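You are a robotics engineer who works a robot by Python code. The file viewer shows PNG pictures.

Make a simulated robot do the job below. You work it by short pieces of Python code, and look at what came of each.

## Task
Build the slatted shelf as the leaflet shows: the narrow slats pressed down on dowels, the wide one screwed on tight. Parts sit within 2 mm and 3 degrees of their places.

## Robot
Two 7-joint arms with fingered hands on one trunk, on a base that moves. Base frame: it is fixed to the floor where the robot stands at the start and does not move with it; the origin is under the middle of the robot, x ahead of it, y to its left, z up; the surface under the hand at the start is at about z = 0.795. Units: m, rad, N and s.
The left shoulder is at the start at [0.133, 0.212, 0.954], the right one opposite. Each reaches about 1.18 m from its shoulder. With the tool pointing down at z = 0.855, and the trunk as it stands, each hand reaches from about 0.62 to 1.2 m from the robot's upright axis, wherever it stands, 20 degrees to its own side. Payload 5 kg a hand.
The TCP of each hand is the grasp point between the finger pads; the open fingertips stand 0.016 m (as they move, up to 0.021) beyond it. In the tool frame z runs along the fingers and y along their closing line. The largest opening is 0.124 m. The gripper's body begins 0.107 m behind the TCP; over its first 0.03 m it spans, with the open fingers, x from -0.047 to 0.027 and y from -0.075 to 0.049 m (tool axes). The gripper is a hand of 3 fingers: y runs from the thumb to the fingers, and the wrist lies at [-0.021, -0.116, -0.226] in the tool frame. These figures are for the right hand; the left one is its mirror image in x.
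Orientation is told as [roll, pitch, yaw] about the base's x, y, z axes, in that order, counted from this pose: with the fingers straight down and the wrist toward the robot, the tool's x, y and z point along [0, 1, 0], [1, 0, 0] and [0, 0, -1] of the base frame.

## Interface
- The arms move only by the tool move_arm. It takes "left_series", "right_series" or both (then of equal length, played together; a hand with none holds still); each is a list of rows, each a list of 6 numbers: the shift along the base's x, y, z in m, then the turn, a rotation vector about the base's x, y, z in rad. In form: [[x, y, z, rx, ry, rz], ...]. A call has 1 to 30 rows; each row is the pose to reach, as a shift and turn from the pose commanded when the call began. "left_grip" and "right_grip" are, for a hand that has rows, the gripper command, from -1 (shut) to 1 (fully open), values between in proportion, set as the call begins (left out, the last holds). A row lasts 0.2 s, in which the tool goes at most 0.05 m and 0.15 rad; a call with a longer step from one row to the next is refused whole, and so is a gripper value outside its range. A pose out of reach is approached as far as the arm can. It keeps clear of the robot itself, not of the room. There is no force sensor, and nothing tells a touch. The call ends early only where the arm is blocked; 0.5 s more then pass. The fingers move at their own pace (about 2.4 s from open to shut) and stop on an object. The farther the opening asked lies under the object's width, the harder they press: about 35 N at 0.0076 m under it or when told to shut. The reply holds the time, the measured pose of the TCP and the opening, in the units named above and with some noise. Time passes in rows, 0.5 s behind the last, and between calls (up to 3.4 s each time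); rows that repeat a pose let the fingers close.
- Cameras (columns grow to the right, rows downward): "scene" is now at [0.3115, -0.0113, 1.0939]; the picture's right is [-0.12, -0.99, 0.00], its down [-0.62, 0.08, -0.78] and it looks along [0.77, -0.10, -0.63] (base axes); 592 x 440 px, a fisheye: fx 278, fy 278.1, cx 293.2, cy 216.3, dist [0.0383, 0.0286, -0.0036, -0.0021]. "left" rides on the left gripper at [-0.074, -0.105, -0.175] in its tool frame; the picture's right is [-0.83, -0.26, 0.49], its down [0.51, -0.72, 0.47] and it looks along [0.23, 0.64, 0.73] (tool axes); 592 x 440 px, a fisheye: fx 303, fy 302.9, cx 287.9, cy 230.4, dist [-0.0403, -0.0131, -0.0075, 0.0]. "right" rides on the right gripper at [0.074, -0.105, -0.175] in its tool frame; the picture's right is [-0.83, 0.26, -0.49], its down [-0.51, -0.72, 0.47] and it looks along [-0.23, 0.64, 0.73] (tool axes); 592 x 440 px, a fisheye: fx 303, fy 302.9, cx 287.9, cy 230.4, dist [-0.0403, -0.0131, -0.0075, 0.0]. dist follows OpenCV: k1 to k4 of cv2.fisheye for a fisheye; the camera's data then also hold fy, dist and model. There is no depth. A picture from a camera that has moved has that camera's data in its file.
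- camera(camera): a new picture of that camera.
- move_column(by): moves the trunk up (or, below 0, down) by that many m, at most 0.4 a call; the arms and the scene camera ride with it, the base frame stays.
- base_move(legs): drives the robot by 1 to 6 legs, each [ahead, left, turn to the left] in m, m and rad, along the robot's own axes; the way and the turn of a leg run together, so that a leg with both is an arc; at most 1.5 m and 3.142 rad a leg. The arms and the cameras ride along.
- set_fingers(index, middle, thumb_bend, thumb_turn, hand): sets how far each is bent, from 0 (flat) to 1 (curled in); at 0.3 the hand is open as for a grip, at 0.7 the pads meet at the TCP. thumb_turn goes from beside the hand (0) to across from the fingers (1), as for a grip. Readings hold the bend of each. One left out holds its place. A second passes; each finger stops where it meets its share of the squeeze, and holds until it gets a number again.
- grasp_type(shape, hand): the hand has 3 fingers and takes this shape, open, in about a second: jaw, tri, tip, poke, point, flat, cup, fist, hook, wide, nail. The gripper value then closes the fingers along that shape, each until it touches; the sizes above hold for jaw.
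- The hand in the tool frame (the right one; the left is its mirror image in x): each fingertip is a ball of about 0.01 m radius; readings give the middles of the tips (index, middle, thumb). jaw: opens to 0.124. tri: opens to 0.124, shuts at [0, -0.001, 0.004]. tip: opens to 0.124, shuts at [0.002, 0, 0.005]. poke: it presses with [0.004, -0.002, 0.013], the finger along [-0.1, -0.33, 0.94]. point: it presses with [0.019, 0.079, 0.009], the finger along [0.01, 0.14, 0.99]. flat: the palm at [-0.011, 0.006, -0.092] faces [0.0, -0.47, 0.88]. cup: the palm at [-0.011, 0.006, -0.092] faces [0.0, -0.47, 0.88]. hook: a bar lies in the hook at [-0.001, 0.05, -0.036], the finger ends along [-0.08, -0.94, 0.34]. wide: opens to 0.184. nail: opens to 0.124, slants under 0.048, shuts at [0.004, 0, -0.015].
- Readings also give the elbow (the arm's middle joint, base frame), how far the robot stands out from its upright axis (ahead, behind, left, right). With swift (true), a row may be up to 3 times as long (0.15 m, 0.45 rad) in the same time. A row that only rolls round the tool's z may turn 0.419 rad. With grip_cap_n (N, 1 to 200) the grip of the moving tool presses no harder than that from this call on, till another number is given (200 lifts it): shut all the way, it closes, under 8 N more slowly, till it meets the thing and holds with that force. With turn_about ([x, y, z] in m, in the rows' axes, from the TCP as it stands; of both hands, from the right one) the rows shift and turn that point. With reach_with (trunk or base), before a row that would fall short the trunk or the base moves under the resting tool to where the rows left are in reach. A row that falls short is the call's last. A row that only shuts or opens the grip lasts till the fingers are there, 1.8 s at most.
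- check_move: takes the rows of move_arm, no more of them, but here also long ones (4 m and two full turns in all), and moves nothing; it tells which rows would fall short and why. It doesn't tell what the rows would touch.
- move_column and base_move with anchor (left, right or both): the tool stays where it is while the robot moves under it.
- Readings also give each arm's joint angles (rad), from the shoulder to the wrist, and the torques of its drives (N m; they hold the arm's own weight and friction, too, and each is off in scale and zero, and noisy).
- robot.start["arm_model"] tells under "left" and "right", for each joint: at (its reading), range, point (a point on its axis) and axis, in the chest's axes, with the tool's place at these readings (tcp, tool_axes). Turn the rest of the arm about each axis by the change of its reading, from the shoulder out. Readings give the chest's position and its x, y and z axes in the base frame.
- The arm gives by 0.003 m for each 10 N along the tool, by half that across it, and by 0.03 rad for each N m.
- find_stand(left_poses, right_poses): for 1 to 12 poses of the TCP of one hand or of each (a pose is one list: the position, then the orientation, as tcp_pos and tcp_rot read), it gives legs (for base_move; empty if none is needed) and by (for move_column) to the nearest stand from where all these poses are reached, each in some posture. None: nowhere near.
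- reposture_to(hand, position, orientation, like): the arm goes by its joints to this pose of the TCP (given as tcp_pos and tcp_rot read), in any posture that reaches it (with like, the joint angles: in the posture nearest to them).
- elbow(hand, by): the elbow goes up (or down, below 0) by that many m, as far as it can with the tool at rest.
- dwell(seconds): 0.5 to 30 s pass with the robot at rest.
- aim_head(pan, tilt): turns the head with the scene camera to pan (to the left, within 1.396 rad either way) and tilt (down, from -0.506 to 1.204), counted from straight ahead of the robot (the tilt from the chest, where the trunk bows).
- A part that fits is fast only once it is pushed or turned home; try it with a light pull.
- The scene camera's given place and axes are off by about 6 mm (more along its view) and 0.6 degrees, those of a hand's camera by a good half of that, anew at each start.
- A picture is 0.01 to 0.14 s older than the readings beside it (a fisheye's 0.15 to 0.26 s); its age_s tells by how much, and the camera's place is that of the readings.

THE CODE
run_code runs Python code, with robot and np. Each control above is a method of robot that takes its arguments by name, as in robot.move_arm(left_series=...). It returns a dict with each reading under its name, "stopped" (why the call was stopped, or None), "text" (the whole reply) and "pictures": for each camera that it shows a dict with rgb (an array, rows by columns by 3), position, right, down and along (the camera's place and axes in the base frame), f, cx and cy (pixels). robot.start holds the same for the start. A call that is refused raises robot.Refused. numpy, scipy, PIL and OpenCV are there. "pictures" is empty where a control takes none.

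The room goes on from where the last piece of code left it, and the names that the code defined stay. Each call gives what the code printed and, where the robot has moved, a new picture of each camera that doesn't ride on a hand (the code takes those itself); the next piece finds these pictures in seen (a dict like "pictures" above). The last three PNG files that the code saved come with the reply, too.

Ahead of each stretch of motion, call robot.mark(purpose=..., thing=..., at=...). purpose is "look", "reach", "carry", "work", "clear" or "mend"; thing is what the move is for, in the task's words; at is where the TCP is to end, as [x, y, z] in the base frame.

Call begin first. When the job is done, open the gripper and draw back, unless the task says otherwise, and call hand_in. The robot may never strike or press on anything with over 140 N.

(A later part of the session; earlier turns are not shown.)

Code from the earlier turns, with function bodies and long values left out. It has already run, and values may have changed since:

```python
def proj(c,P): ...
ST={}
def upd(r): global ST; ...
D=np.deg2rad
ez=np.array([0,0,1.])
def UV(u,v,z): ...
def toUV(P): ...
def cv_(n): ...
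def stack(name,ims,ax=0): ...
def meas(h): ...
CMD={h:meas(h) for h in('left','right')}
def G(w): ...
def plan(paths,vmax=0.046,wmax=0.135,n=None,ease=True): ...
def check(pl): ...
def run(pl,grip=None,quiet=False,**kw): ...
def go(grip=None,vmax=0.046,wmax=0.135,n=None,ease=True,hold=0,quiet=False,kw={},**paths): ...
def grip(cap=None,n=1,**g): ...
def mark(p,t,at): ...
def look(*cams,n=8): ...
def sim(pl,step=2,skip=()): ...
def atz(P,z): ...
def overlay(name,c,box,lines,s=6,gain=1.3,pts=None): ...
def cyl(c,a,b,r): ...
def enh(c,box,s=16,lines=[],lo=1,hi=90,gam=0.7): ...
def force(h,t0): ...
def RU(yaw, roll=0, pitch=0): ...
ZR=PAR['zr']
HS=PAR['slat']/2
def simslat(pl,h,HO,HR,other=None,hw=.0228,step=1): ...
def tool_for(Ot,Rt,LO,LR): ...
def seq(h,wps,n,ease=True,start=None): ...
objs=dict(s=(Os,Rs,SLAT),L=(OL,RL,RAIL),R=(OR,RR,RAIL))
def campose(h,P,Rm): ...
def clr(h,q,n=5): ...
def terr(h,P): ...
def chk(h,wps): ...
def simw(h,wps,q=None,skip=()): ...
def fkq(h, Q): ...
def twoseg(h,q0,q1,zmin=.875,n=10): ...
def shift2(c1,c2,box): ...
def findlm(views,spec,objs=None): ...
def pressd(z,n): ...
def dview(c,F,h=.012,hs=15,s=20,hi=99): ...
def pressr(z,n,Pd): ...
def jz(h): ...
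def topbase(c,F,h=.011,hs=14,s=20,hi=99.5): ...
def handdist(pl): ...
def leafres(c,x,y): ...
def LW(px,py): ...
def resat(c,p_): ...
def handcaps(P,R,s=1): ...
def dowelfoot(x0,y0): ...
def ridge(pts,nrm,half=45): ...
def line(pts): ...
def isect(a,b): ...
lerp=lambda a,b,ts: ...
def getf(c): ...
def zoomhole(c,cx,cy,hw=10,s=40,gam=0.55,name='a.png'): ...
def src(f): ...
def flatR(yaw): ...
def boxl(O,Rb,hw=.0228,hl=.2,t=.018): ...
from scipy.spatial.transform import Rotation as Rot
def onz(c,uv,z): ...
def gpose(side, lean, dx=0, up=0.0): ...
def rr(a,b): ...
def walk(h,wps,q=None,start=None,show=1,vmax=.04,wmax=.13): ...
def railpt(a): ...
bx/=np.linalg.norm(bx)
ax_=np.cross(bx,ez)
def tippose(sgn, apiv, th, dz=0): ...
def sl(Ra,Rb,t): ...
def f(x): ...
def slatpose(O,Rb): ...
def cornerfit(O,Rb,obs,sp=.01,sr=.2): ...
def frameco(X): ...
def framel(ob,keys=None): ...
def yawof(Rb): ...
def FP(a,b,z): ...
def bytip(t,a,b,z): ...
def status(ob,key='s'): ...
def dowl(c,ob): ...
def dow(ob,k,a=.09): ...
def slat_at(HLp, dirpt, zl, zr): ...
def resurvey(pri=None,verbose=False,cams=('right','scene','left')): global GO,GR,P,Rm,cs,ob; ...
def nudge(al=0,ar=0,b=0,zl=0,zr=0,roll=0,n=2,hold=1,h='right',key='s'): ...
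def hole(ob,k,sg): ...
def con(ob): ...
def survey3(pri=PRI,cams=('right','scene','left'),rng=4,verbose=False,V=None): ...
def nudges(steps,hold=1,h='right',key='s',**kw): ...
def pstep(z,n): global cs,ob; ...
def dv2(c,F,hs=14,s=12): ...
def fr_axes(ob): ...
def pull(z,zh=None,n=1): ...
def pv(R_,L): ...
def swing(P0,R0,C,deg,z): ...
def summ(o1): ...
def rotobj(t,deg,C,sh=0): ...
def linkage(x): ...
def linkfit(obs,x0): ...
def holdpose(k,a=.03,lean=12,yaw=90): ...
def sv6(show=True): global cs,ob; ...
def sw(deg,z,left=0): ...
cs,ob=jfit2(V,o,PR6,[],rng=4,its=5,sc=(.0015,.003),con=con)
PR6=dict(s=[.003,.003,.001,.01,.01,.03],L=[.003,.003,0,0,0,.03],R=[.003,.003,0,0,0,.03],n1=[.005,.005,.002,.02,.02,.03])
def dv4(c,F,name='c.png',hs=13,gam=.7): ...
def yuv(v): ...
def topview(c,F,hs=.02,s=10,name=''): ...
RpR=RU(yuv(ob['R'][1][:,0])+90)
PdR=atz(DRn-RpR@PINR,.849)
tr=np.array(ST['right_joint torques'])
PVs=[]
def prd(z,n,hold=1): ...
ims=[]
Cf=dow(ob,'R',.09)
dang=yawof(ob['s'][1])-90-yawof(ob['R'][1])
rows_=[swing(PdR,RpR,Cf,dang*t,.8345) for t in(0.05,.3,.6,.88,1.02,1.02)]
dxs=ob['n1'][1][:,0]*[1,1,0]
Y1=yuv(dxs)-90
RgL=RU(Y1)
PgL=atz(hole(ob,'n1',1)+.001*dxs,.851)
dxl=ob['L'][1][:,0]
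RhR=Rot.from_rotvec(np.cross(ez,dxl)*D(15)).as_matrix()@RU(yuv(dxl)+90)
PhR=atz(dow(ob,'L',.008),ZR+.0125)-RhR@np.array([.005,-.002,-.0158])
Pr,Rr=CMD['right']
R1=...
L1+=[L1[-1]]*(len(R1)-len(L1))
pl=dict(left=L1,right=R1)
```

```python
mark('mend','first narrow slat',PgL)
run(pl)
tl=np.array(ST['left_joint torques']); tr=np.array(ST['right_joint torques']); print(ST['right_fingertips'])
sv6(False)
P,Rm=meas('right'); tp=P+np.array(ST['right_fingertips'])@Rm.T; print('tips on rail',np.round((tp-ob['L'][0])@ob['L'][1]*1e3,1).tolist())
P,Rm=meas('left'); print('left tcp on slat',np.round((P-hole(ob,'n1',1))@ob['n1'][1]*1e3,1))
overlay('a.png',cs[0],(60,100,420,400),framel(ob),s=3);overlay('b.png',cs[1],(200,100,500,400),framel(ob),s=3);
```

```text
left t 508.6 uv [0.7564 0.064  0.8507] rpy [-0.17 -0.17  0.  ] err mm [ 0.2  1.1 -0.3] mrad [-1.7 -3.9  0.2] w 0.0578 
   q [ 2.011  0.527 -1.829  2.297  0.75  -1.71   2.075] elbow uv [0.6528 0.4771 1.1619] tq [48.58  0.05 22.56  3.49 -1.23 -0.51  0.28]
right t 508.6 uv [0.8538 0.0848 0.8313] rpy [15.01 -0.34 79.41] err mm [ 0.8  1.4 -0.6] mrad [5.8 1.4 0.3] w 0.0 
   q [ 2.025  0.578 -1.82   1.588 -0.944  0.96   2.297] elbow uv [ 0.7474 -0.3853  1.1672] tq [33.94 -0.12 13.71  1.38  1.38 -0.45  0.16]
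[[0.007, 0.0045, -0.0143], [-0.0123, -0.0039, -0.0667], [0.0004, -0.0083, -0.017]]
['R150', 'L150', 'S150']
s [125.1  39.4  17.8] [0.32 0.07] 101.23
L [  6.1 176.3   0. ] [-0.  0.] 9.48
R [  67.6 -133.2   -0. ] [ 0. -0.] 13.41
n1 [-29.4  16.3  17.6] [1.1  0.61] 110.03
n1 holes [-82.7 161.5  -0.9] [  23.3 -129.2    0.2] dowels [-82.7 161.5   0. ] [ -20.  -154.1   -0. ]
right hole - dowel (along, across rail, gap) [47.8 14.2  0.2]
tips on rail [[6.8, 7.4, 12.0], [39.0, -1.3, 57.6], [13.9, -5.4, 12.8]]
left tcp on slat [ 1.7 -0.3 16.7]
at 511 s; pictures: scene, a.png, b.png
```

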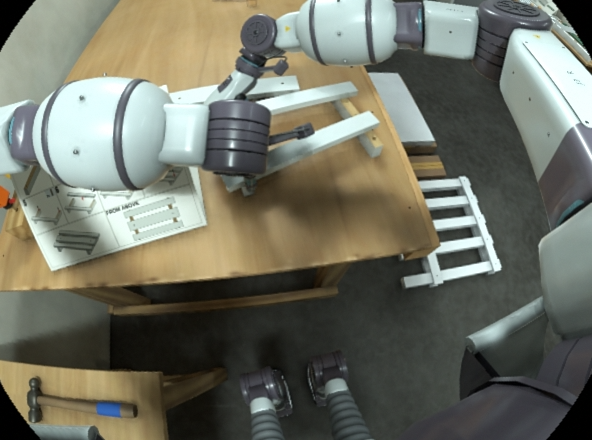

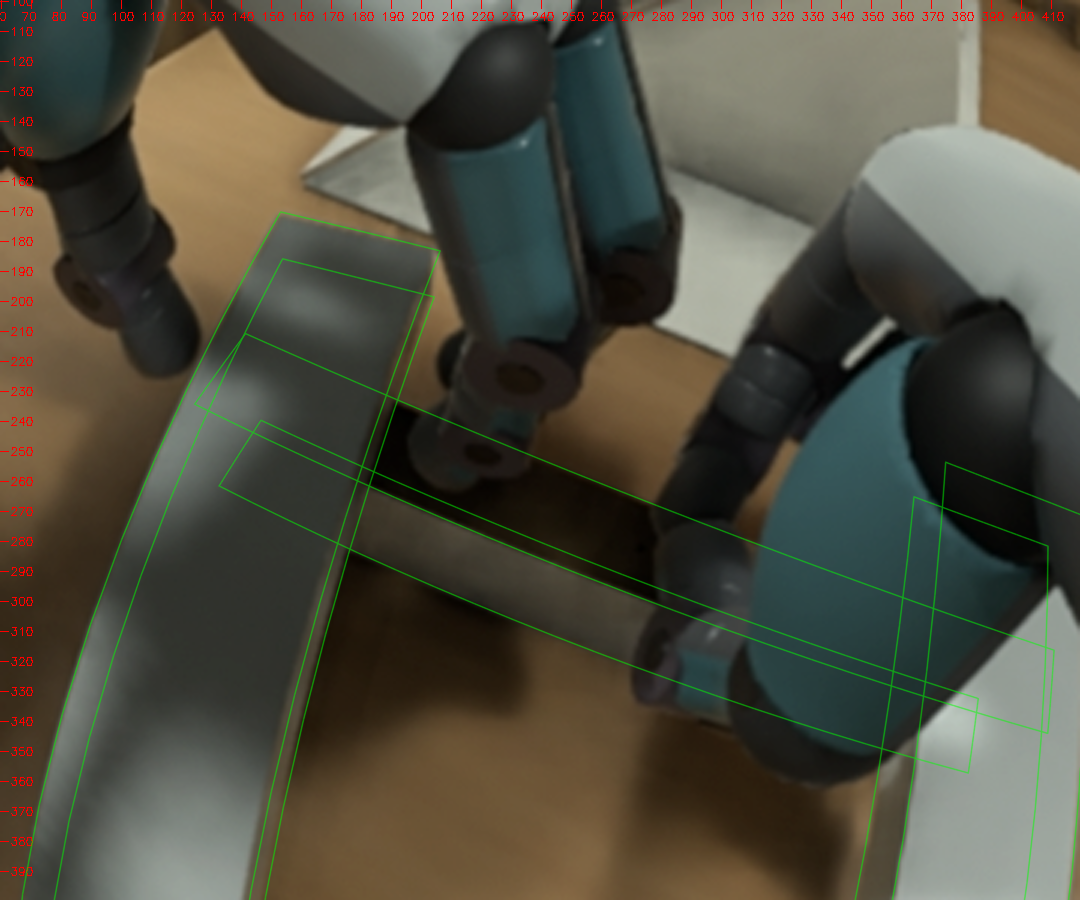

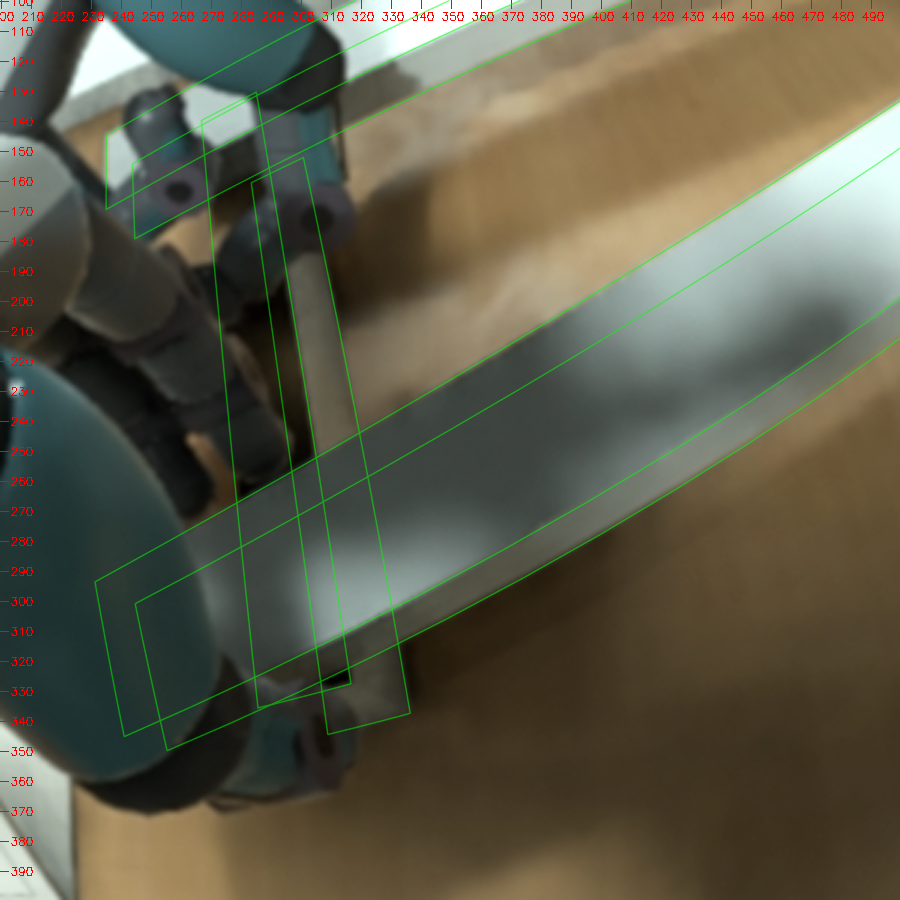

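```python
dyl=np.cross(ez,dxl)
def hp(f): return (PhR+np.array([0,0,-.029*f])-.003*f*dxl-.001*dyl,RhR)
run(dict(left=[CMD['left']]*5,right=[hp(f) for f in(.15,.35,.55,.7,.8)]),dict(left=-1))
print(force('right',tr),ST['left_fingertips'],ST['right_fingertips'])
tl=np.array(ST['left_joint torques'])
run(dict(left=[(atz(PgL,z),RgL) for z in(.857,.862,.866,.867,.867)],right=[hp(f) for f in(.9,1,1,1,1)]))
print(force('left',tl),ST['left_fingertips'],ST['right_fingertips'])
O,Rb,m=objs['n1']; C2=hole(objs,'n1',-1); Q=Rot.from_rotvec(-Rb[:,1]*(ST['left_tcp_pos'][2]-.852)/.309).as_matrix(); objs['n1']=(C2+Q@(O-C2),Q@Rb,m)
LINKS=[('s',1,'L',.09),('s',-1,'R',.09)]
PR7=dict(s=[.003,.003,.002,.02,.02,.03],L=[.003,.003,.002,.02,.02,.03],R=[.003,.003,.001,.02,.02,.03],n1=[.005,.005,.004,.03,.03,.03])
cs,ob=survey3(PR7,cams=('right','left','scene')); summ(ob)
overlay('a.png',cs[0],(60,100,420,400),framel(ob),s=3);overlay('b.png',cs[1],(200,100,500,400),framel(ob),s=3);
```

```text
left t 514.8 uv [0.7537 0.0624 0.8517] rpy [-0.29 -0.23 -0.23] err mm [-2.5 -0.5  0.7] mrad [-3.1 -5.6 -3.8] w 0.0372 
   q [ 2.009  0.525 -1.833  2.297  0.747 -1.709  2.075] elbow uv [0.6552 0.4757 1.1627] tq [48.39  0.24 21.85  4.29 -0.33 -0.48  0.29]
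right t 514.8 uv [0.853  0.0834 0.8281] rpy [14.09  0.4  79.13] err mm [ 2.1  1.4 20.4] mrad [ -3.8 -16.9  -4.7] w 0.0 
   q [ 2.025  0.576 -1.829  1.593 -0.965  0.946  2.306] elbow uv [ 0.7481 -0.3858  1.1669] tq [13.15 -2.48 -2.84  0.44 -3.95 -0.08 -0.65]
[-0.9 -2.  37.9] [[-0.0083, 0.0287, 0.0053], [0.0155, 0.0296, 0.0043], [-0.0002, -0.0297, 0.0028]] [[0.0068, 0.0035, -0.0155], [-0.0117, -0.0031, -0.0711], [0.0006, -0.0093, -0.0187]]
left t 517.0 uv [0.7569 0.0627 0.8673] rpy [ 0.11 -0.06 -0.11] err mm [ 0.7 -0.2  0.3] mrad [ 2.2 -0.2 -1.8] w 0.0356 
   q [ 2.023  0.527 -1.805  2.295  0.784 -1.721  2.054] elbow uv [0.652  0.4774 1.1697] tq [50.05  0.59 23.81  3.44 -1.58 -0.59  0.52]
right t 517.0 uv [0.8529 0.0839 0.8276] rpy [13.69  0.52 79.13] err mm [ 2.6  2.  25.7] mrad [ -4.4 -24.1  -4.6] w 0.0 
   q [ 2.026  0.574 -1.831  1.593 -0.972  0.941  2.309] elbow uv [ 0.7473 -0.3849  1.1694] tq [ 9.79 -2.92 -5.88 -1.55 -5.15 -0.68 -1.01]
[-3.4  0.6 -2.6] [[-0.0083, 0.0287, 0.0053], [0.016, 0.0291, 0.0053], [-0.0004, -0.0305, 0.0034]] [[0.0064, 0.0042, -0.0174], [-0.0117, -0.0031, -0.0711], [0.002, -0.0089, -0.0189]]
['R151', 'L151', 'S151']
s [125.   39.6  17. ] [0.27 0.21] 101.08
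L [  6.4 176.4  -1.6] [0.03 0.42] 9.54
R [  67.1 -133.4   -0.2] [ 0.03 -0.56] 13.56
n1 [-28.5  17.8  27.1] [ 2.87 -1.54] 110.73
n1 holes [-84.1 162.8  15.7] [  25.3 -126.3    2.5] dowels [-82.4 161.5  -1.4] [ -20.4 -154.5   -0.3]
at 517 s; pictures: scene, a.png, b.png
```

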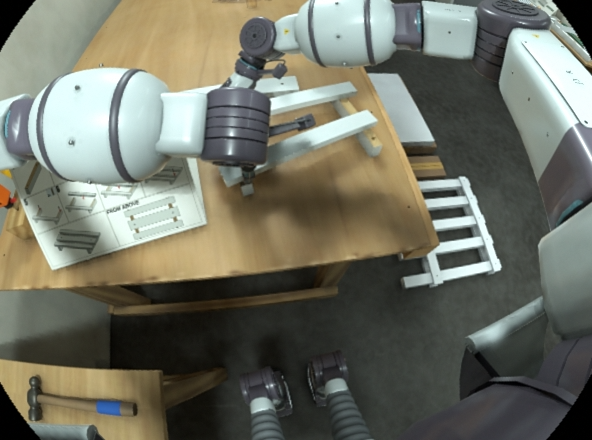

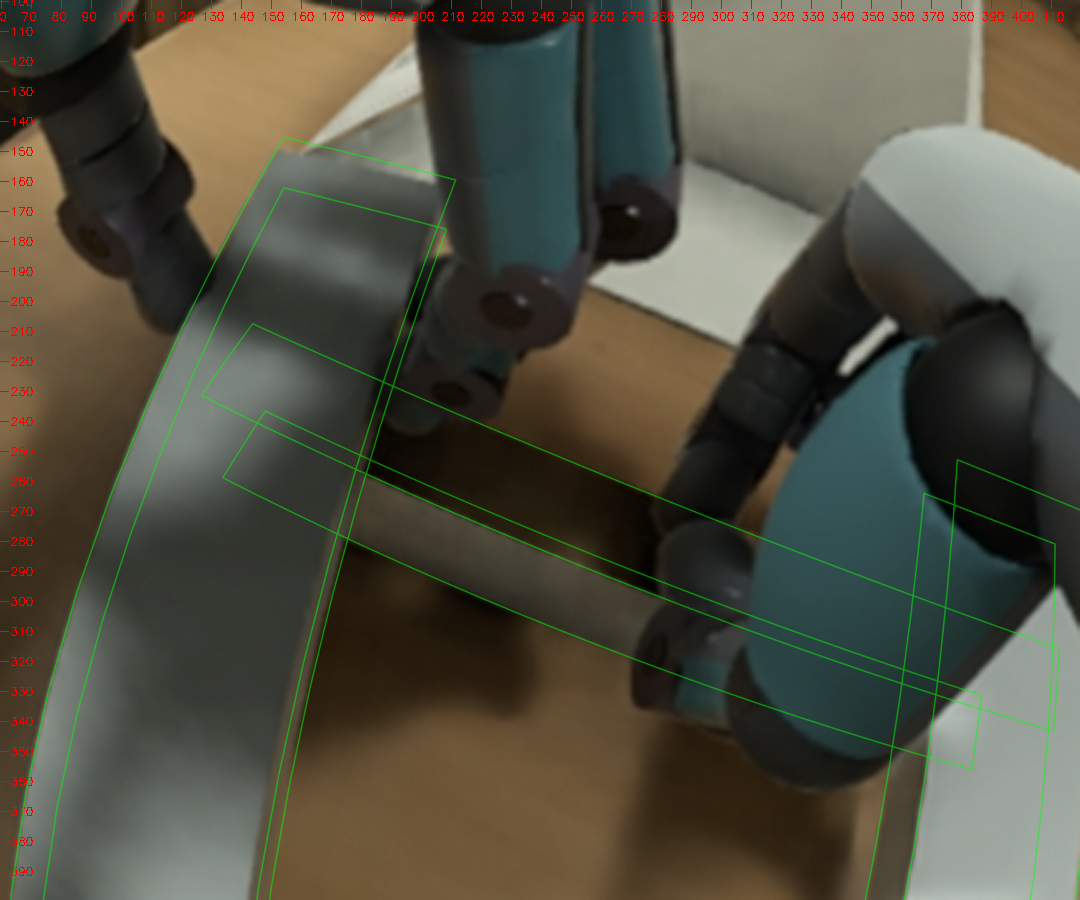

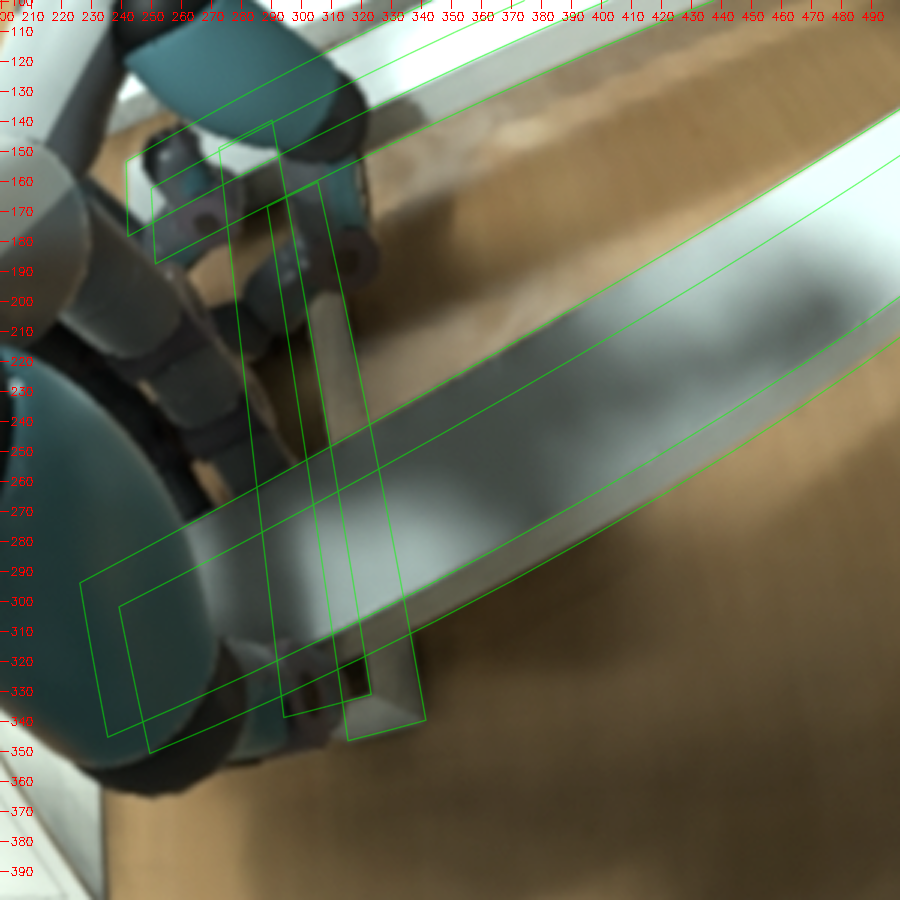

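```python
for k in ob: objs[k]=ob[k]
Pl,Rl=CMD['left']; Pr,Rr=CMD['right']; C2=atz(hole(ob,'n1',-1),ZR)
def sw2(deg,z): return swing(Pl,Rl,C2,-deg,z)
n1new=rotobj(ob['n1'],-14,C2); Yn=yuv(n1new[1][:,0])-90
Rc=RU(Yn+180); Pc=atz(n1new[0],.905); print(toUV(Pc),Yn)
lrows=[sw2(0,.867)]*4+[sw2(d,z) for d,z in((.5,.867),(2,.867),(4.5,.866),(7.5,.864),(10.5,.859),(12.8,.855),(14,.852),(14,.851))]
Pup=atz(PhR+.004*dxl,.848)
rrows=[hp(.45),(atz(PhR,.832),RhR),(Pup,RhR)]+seq('right',[(atz(PhR+.03*dxl-.03*dyl,.885),sl(RhR,Rc,.1)),(atz(.5*(PhR+Pc)+.03*dxl,.905),sl(RhR,Rc,.5)),(Pc,Rc)],15,start=(Pup,RhR))
lrows+=[lrows[-1]]*(len(rrows)-len(lrows))
pl=dict(left=lrows,right=rrows); check(pl); sim(pl); handdist(pl)
```

```text
[ 0.8516 -0.0696  0.905 ] 8.674263578512537
every row is in reach
left fingertips at the last pose, as now bent (base frame): [[0.825, -0.248, 0.846], [0.831, -0.225, 0.846], [0.77, -0.226, 0.848]]
right fingertips at the last pose, as now bent (base frame): [[0.758, -0.39, 0.922], [0.769, -0.373, 0.976], [0.772, -0.387, 0.924]]
left ['71 fing/le', '71 fing/le', '70 fing/le', '69 fing/le', '57 hand/le', '54 hand/le', '54 hand/le', '54 hand/le', '54 hand/le', '54 hand/le'] 
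  q [ 2.0498  0.6152 -1.8424  2.1621  0.724  -1.4031  1.7231] elbow [0.6247 0.5096 1.1817]
right ['50 fing/le', '53 fing/le', '75 fing/le', '91 fing/le', '112 fing/le', '141 fing/le', '171 hand/le', '193 hand/le', '205 hand/le', '205 hand/le'] 
  q [ 2.0782  0.6235 -1.7181  1.6079 -1.0537  1.7961  0.9764] elbow [ 0.7355 -0.4055  1.1973]
['20 fing/fing', '18 fing/fing', '17 fing/fing', '20 fing/fing', '26 fing/fing', '15 fing/fing', '-0 fing/fing', '-15 fing/fing', '-24 fing/fing', '-15 fing/fing', '1 fing/fing', '15 hand/fing', '26 hand/fing', '40 hand/fing', '49 cam/fing', '50 cam/fing', '54 cam/fing', '57 cam/fing']
at 517 s; pictures: scene
```

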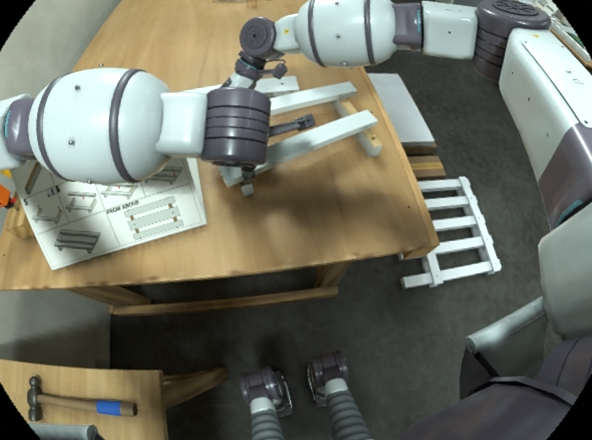

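```python
rrows=[hp(.45),(atz(PhR,.832),RhR),(Pup,RhR)]+seq('right',[(atz(PhR+.025*dxl-.035*dyl,.885),sl(RhR,Rc,.03)),(atz(PhR+.03*dxl-.115*dyl,.905),sl(RhR,Rc,.25)),(Pc,Rc)],17,start=(Pup,RhR))
lrows=[sw2(0,.867)]*7+[sw2(d,z) for d,z in((.5,.867),(2,.867),(4.5,.866),(7.5,.864),(10.5,.859),(12.8,.855),(14,.852),(14,.851))]
lrows+=[lrows[-1]]*(len(rrows)-len(lrows))
pl=dict(left=lrows,right=rrows); check(pl); handdist(pl);
```

```text
every row is in reach
left fingertips at the last pose, as now bent (base frame): [[0.825, -0.248, 0.846], [0.831, -0.225, 0.846], [0.77, -0.226, 0.848]]
right fingertips at the last pose, as now bent (base frame): [[0.758, -0.39, 0.922], [0.769, -0.373, 0.976], [0.772, -0.387, 0.924]]
['20 fing/fing', '18 fing/fing', '17 fing/fing', '19 fing/fing', '27 fing/fing', '33 fing/fing', '47 fing/fing', '56 fing/fing', '54 fing/fing', '47 fing/fing', '44 fing/fing', '47 fing/fing', '54 fing/fing', '61 hand/fing', '66 hand/fing', '64 cam/fing', '60 cam/fing', '58 cam/fing', '57 cam/fing', '57 cam/fing']
at 517 s; pictures: scene
```

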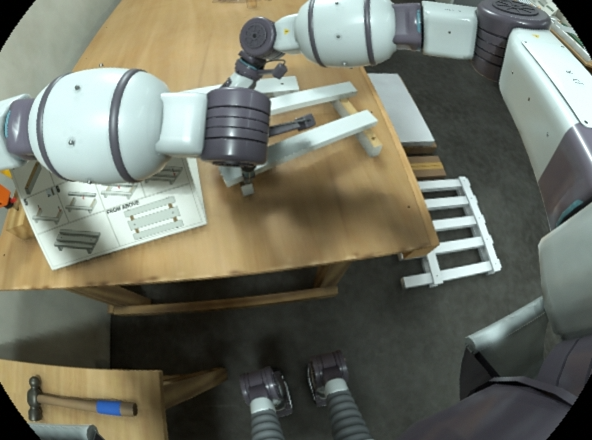

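```python
mark('mend','first narrow slat',lrows[-1][0])
run(pl,dict(right=G(.06)))
Pl,Rl=CMD['left']
run({'left':[(Pl,Rl)]*4+[(atz(Pl,.860),Rl),(atz(Pl,.876),Rl),(atz(Pl-.01*dxl,.888),Rl),(atz(Pl-.015*dxl,.89),Rl)]},dict(left=G(.062)))
O,Rb,m=n1new; objs['n1']=(atz(O,ZR+.018),flatR(np.degrees(np.arctan2(-Rb[0,0],Rb[1,0]))),m)
for k in 'LR': O,Rb,m=objs[k]; d=Rb[:,0]*[1,1,0]; d/=np.linalg.norm(d); objs[k]=(atz(O,ZR),np.stack([d,np.cross(ez,d),ez],1),m)
O,Rb,m=objs['s']; objs['s']=(atz(O,ZR+.018),flatR(np.degrees(np.arctan2(-Rb[0,0],Rb[1,0]))),m)
cs,ob=survey3(dict(PR6,n1=[.006,.006,.001,.01,.01,.04]),cams=('right','left','scene'),rng=6,verbose=True); summ(ob)
overlay('a.png',cs[0],(0,0,592,440),framel(ob),s=2);overlay('b.png',cs[1],(0,0,592,440),framel(ob),s=2);
```

```text
left t 521.2 uv [0.8314 0.0821 0.8516] rpy [  0.    -0.11 -13.75] err mm [ 2.8 -0.9  0.6] mrad [ 0.3 -2.   4.5] w 0.0354 
   q [ 2.047  0.616 -1.834  2.168  0.721 -1.414  1.726] elbow uv [0.6301 0.5082 1.1772] tq [48.73 -0.17 22.18  2.21 -0.75 -0.05  0.27]
right t 521.2 uv [ 0.8518 -0.0696  0.9047] rpy [ -0.23   0.   166.67] err mm [ 0.1  0.  -0.3] mrad [ 4.   0.6 -0. ] w 0.06 
   q [ 2.08   0.63  -1.716  1.625 -1.052  1.789  0.986] elbow uv [ 0.7391 -0.4065  1.1972] tq [32.75 -1.94 13.31 -0.22  1.14  1.25  0.22]
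left t 524.9 uv [0.8141 0.0789 0.89  ] rpy [ -0.06   0.06 -13.75] err mm [ 0.2 -1.1  0. ] mrad [-1.1  0.8  4.5] w 0.0623 
   q [ 2.103  0.625 -1.806  2.229  0.791 -1.461  1.738] elbow uv [0.6268 0.5152 1.2012] tq [49.77 -0.05 24.46  1.5  -1.27 -0.14  0.28]
['R152', 'L152', 'S152']
[('R152', 's', 46, 0.11), ('R152', 'L', 10, 0.1), ('R152', 'R', 30, 0.09), ('R152', 'n1', 60, 0.24), ('L152', 's', 33, 0.06), ('L152', 'L', 18, 0.11), ('L152', 'R', 6, 0.1), ('L152', 'n1', 48, 0.12), ('S152', 's', 35, 0.09), ('S152', 'L', 26, 0.13), ('S152', 'R', 26, 0.18), ('S152', 'n1', 67, 0.07)]
lm []
cams [[0.6, 0.4, 1.0, 1.7, -0.1, 0.9], [0.4, -0.3, 1.1, -0.2, -1.1, 0.7], [0.2, 0.5, -0.3, -0.5, 0.1, 0.9]]
s sd [0.94 0.87 0.49 5.   2.78 2.22]
L sd [0.96 0.89 0.   0.   0.   2.85]
R sd [0.94 0.92 0.   0.   0.   2.62]
n1 sd [0.95 0.87 0.37 4.88 2.28 2.05]
s [124.8  39.1  17.1] [ 0.29 -0.04] 101.14
L [  6.1 176.    0. ] [-0. -0.] 9.54
R [  67.1 -133.8    0. ] [-0.  0.] 13.54
n1 [15.3 24.4 17. ] [-0.17  0.03] 96.85
n1 holes [ -3.1 178.   -1.2] [  33.8 -129.2   -0.9] dowels [-82.7 161.1   0. ] [ -20.4 -154.9    0. ]
at 525 s; pictures: scene, a.png, b.png
```

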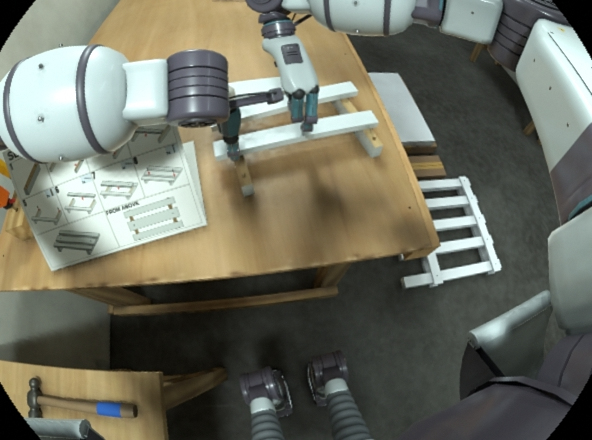

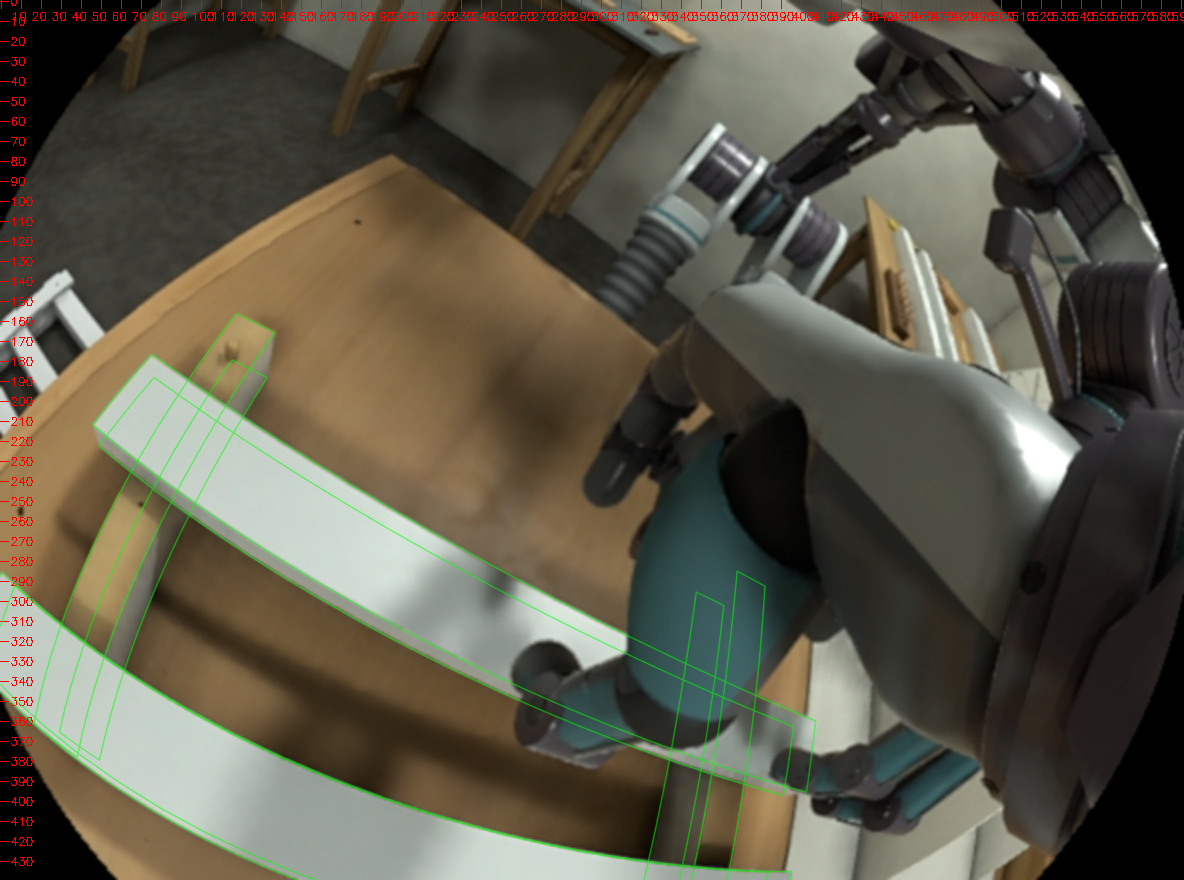

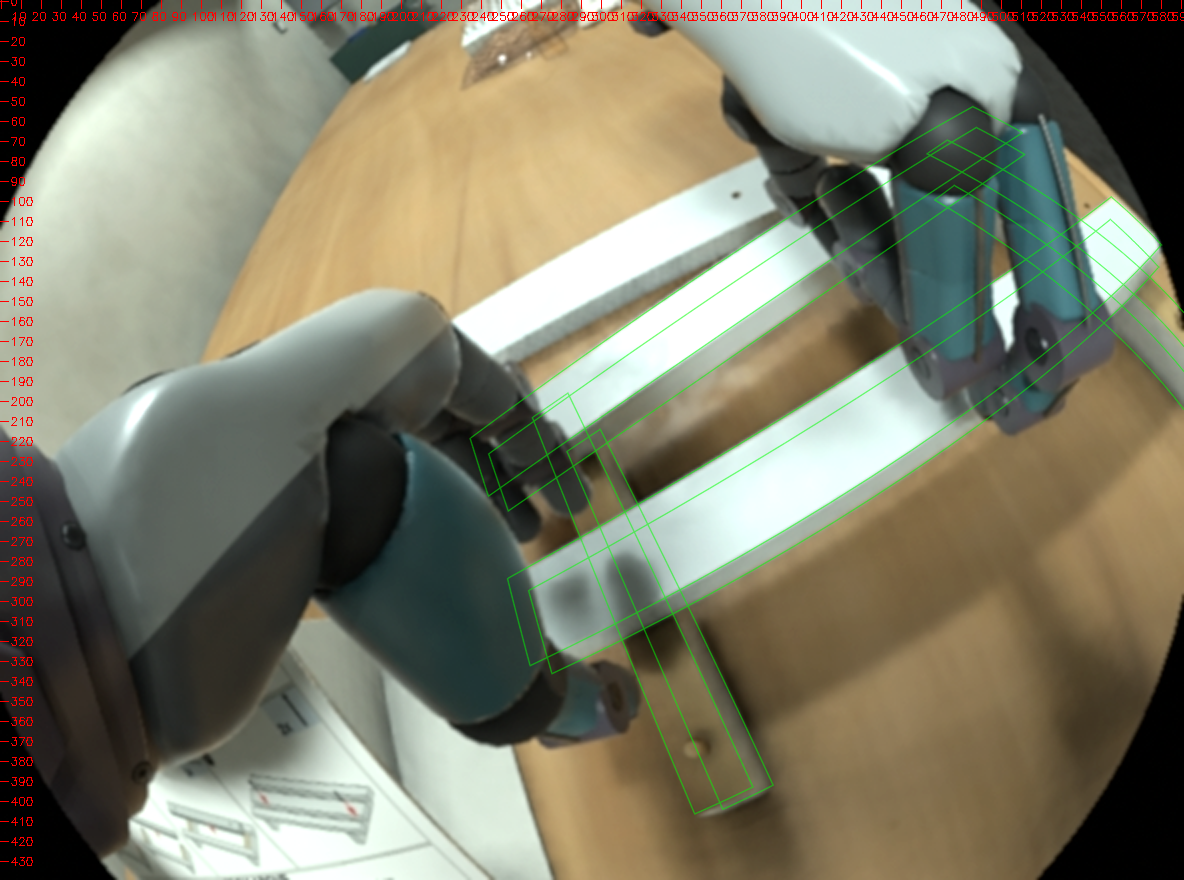

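```python
for k in ob: objs[k]=ob[k]
DLn=dow(ob,'L',-.09); RpL=RU(8); PINL=np.array([-.0047,-.002,0]); PdL=atz(DLn-RpL@PINL,.849)
On,Rn=ob['n1'][:2]; dxs=Rn[:,0]*[1,1,0]; Rgn=RU(yuv(dxs)+90); Pgn=atz(On-.002*dxs,.8465)
mark('mend','near left dowel',PdL)
upd(robot.grasp_type(shape='nail',hand='left')); upd(robot.grasp_type(shape='jaw',hand='right'))
Pl,Rl=CMD['left']; Pr,Rr=CMD['right']
L1=seq('left',[(atz(PdL,.888),RpL),(atz(PdL,.872),RpL)],11)+[(atz(PdL,z),RpL) for z in(.864,.857,.852,.849,.849,.849)]
R1=seq('right',[(atz(Pgn,.895),Rgn)],6)+[(atz(Pgn,z),Rgn) for z in(.889,.88,.87,.86,.852,.8475,.8465)]
R1+=[R1[-1]]*(len(L1)-len(R1)); pl=dict(left=L1,right=R1); check(pl); handdist(pl)
run(pl,dict(left=-1,right=G(.06)))
tl=np.array(ST['left_joint torques']); print(ST['left_fingertips'],ST['right_fingertips'])
cs,ob=survey3(dict(PR6,n1=[.003,.003,.001,.01,.01,.02]),cams=('right','left','scene')); summ(ob)
for k in ob: objs[k]=ob[k]
DLn=dow(ob,'L',-.09); P,Rm=meas('left'); tp=np.array(ST['left_fingertips']); print('dowel in tool',np.round((DLn-P)@Rm*1e3,1),'notch',np.round(tp[[0,2]].mean(0)*1e3,1))
P,Rm=meas('right'); print('right tcp on slat',np.round((P-ob['n1'][0])@ob['n1'][1]*1e3,1))
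ims=[]
for c,hs in((cs[1],30),(cs[2],15)):
    u,v=np.round(proj(c,DLn+[0,0,.01])).astype(int); ims.append(enh(c,(u-hs,v-hs,u+hs,v+hs),s=270//hs,hi=99,lines=cyl(c,DLn,DLn+.011*ez,.004)+[np.array([DLn,DLn+.04*ez])]))
stack('a.png',ims,ax=1)
```

```text
every row is in reach
left fingertips at the last pose, as now bent (base frame): [[0.797, -0.239, 0.846], [0.727, -0.208, 0.906], [0.658, -0.204, 0.847]]
right fingertips at the last pose, as now bent (base frame): [[0.699, -0.382, 0.842], [0.705, -0.359, 0.842], [0.838, -0.407, 0.844]]
['74 fing/hand', '75 fing/hand', '76 fing/hand', '78 fing/hand', '80 fing/hand', '82 fing/hand', '83 fing/hand', '85 fing/hand', '85 fing/hand', '85 fing/hand', '85 fing/hand', '85 fing/hand', '85 fing/hand', '85 fing/hand', '86 fing/hand', '86 fing/hand', '86 fing/hand']
left t 532.3 uv [0.7573 0.0671 0.8494] rpy [ -0.11   0.06 -14.09] err mm [-0.6  0.4  0.4] mrad [-2.1  0.7 -1.7] w 0.006 
   q [ 2.044  0.6   -1.869  2.327  0.684 -1.524  1.857] elbow uv [0.6324 0.5064 1.1755] tq [48.31  0.25 22.24  3.57 -1.25 -0.33  0.26]
right t 532.3 uv [ 0.8596 -0.0727  0.8453] rpy [  0.17   0.06 166.5 ] err mm [ 0.2  0.8 -1.2] mrad [-2.8 -1.4 -5.1] w 0.0599 
   q [ 2.026  0.611 -1.756  1.573 -1.107  1.742  0.932] elbow uv [ 0.7425 -0.4017  1.1719] tq [33.05 -0.64 13.05  0.88  0.91  1.28  0.1 ]
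[[-0.0058, 0.0075, -0.014], [0.013, -0.0042, -0.0566], [-0.0029, -0.0202, -0.0152]] [[0.008, 0.0397, 0.0052], [-0.0171, 0.0386, 0.0046], [-0.0004, -0.0408, 0.0039]]
['R153', 'L153', 'S153']
s [125.3  38.8  17.1] [0.25 0.06] 101.12
L [  6.6 175.7   0. ] [-0. -0.] 9.49
R [  67.5 -134.    -0. ] [0. 0.] 13.45
n1 [15.6 24.4 17.4] [-0.08  0.03] 96.91
n1 holes [ -3.  177.9  -0.7] [  34.3 -129.2   -0.5] dowels [-82.2 160.9   0. ] [ -20.1 -154.9   -0. ]
dowel in tool [-5.4 -1.  14.5] notch [ -4.4  -6.4 -14.6]
right tcp on slat [-1.1 -0.  -7. ]
at 532 s; pictures: scene, a.png
```

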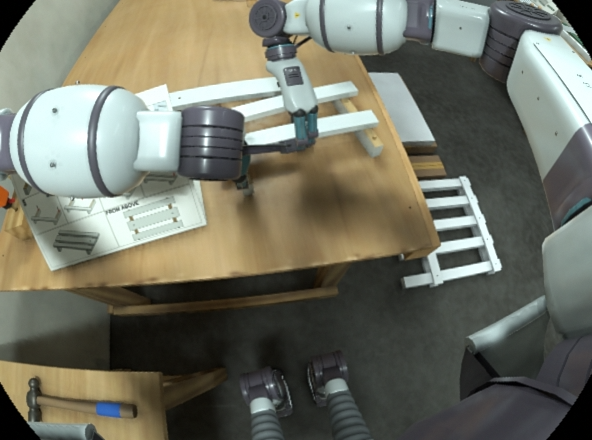

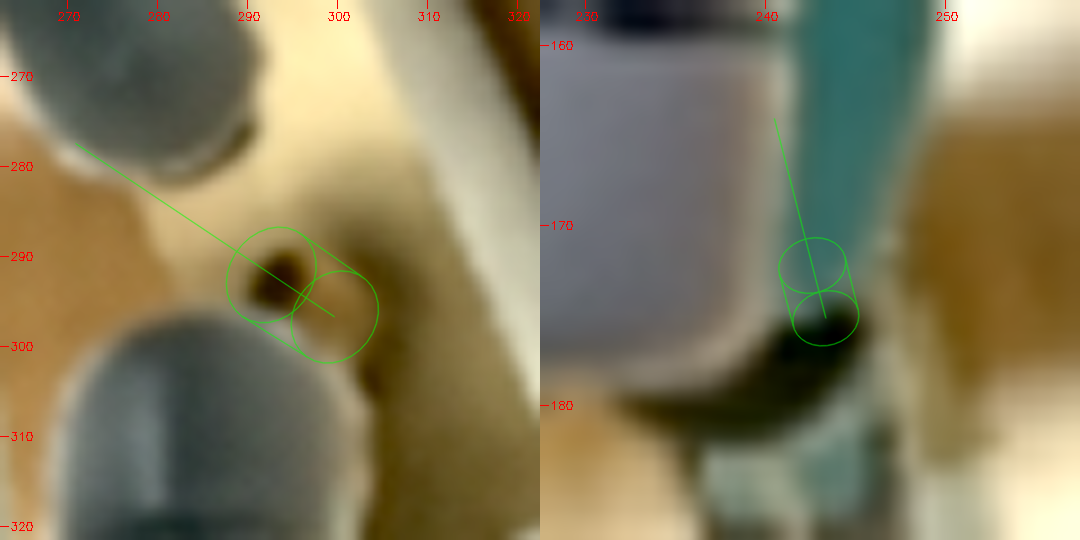

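```python
mark('mend','near left dowel',atz(PdL,.835))
PdL=PdL+RpL@np.array([-.0004,.0003,0])
def pld(zs):
    r=run(dict(left=[(atz(PdL,z),RpL) for z in zs]),quiet=True); tp=np.array(ST['left_fingertips']); zz=ST['left_tcp_pos'][2]; z=zs[-1]
    print(z,'tcp %.4f lag %.1f contact %.4f'%(zz,(zz-z)*1e3,zz-tp[[0,2],2].mean()),np.round((toUV(meas('left')[0])-toUV(PdL))[:2]*1e3,1),force('left',tl),r['stopped'],tp[[0,2]].tolist())
pld([.848,.846,.841,.836,.831])
pld([.824,.816,.809,.809])
```

```text
0.831 tcp 0.8384 lag 7.4 contact 0.8550 [-0.2  0.2] [-5.7  3.  23. ] None [[-0.0069, 0.0039, -0.0156], [-0.0017, -0.0091, -0.0176]]
0.809 tcp 0.8326 lag 23.6 contact 0.8525 [1.  0.1] [-6.5  7.4 75.4] None [[-0.0067, 0.0052, -0.0189], [-0.0018, -0.0104, -0.0208]]
at 535 s; pictures: scene
```

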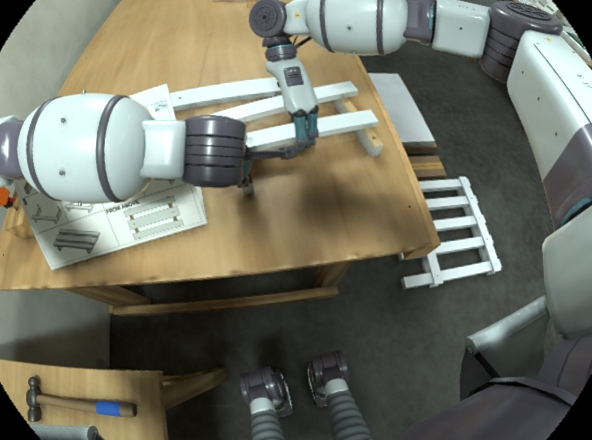

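```python
dyl=np.cross(ez,ob['L'][1][:,0]); PobsL=atz(PdL+.02*dyl,.895)
mark('clear','near left dowel',PobsL)
go(left=[(atz(PdL,.85),RpL),(PobsL,RpL)],n=4,quiet=True)
mark('mend','first narrow slat',CMD['right'][0])
grip(cap=4,right=-1); grip(cap=200,right=-1); print(ST['right_fingertips'])
cs,ob=survey3(dict(PR6,n1=[.003,.003,.001,.02,.02,.02]),cams=('right','left','scene')); summ(ob)
for k in ob: objs[k]=ob[k]
P,Rm=meas('right'); GO=(ob['n1'][0]-P)@Rm; GR=Rm.T@ob['n1'][1]
dv4(cs[1],dow(ob,'L',-.09),'a.png'); dv4(cs[0],dow(ob,'R',-.09),'b.png',hs=11)
DLn=dow(ob,'L',-.09); DRn=dow(ob,'R',-.09); dd=(DLn-DRn)/np.linalg.norm(DLn-DRn); print(np.linalg.norm(DLn-DRn))
Pt,Rt=tool_for(*slat_at(DRn+2*HS*dd,DRn,.0195,.0135),GO,GR)
W=[(P+[0,0,.015]+.12*(Pt-P)*[1,1,0],sl(Rm,Rt,.15)),(atz((P+Pt)/2,Pt[2]+.004),sl(Rm,Rt,.65)),(Pt,Rt)]
pl=plan(dict(right=W),vmax=.016); check(pl); handdist(pl); simslat(pl,'right',GO,GR,other='left',step=2)
```

```text
right t 538.7 uv [ 0.8605 -0.0718  0.8453] rpy [  0.17   0.06 166.5 ] err mm [ 1.   1.7 -1.2] mrad [-2.8 -1.4 -5.1] w 0.0423 
   q [ 2.025  0.613 -1.756  1.574 -1.108  1.74   0.932] elbow uv [ 0.7436 -0.4011  1.1696] tq [33.18 -1.43 13.64  0.38  1.18  1.45  0.1 ]
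right t 539.4 uv [ 0.8605 -0.0718  0.845 ] rpy [  0.17  -0.06 166.5 ] err mm [ 1.   1.7 -1.5] mrad [-3.1  0.5 -5.1] w 0.0393 
   q [ 2.025  0.611 -1.756  1.573 -1.108  1.74   0.932] elbow uv [ 0.7436 -0.4011  1.1696] tq [33.71  0.02 13.12  0.57  1.17  1.43  0.34]
[[0.0091, 0.0284, 0.0047], [-0.0155, 0.0286, 0.0054], [-0.0002, -0.0307, 0.003]]
['R154', 'L154', 'S154']
s [125.9  38.6  17.3] [0.21 0.04] 101.24
L [  6.9 175.4   0. ] [-0. -0.] 9.53
R [  68.4 -134.1   -0. ] [0. 0.] 13.48
n1 [17.4 24.1 17.5] [-0.15 -0.02] 96.78
n1 holes [ -0.8 177.7  -0.5] [  35.7 -129.5   -0.5] dowels [-81.9 160.5   0. ] [ -19.1 -155.1   -0. ]
0.32182286944536687
every row is in reach
right fingertips at the last pose, as now bent (base frame): [[0.67, -0.396, 0.858], [0.674, -0.373, 0.857], [0.73, -0.397, 0.859]]
['103 fing/hand', '102 fing/hand', '102 fing/hand', '103 fing/hand', '105 fing/hand', '106 fing/hand', '107 fing/hand']
 0 tcp [ 0.857 -0.074  0.854] zmin 0.843 leaflet 75  other 8 fing
 2 tcp [ 0.835 -0.083  0.865] zmin 0.853 leaflet 68  other -7 fing
 4 tcp [ 0.808 -0.096  0.865] zmin 0.851 leaflet 75  other -10 fing
 6 tcp [ 0.795 -0.102  0.862] zmin 0.848 leaflet 77  other -2 fing
at 544 s; pictures: scene, a.png, b.png
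```

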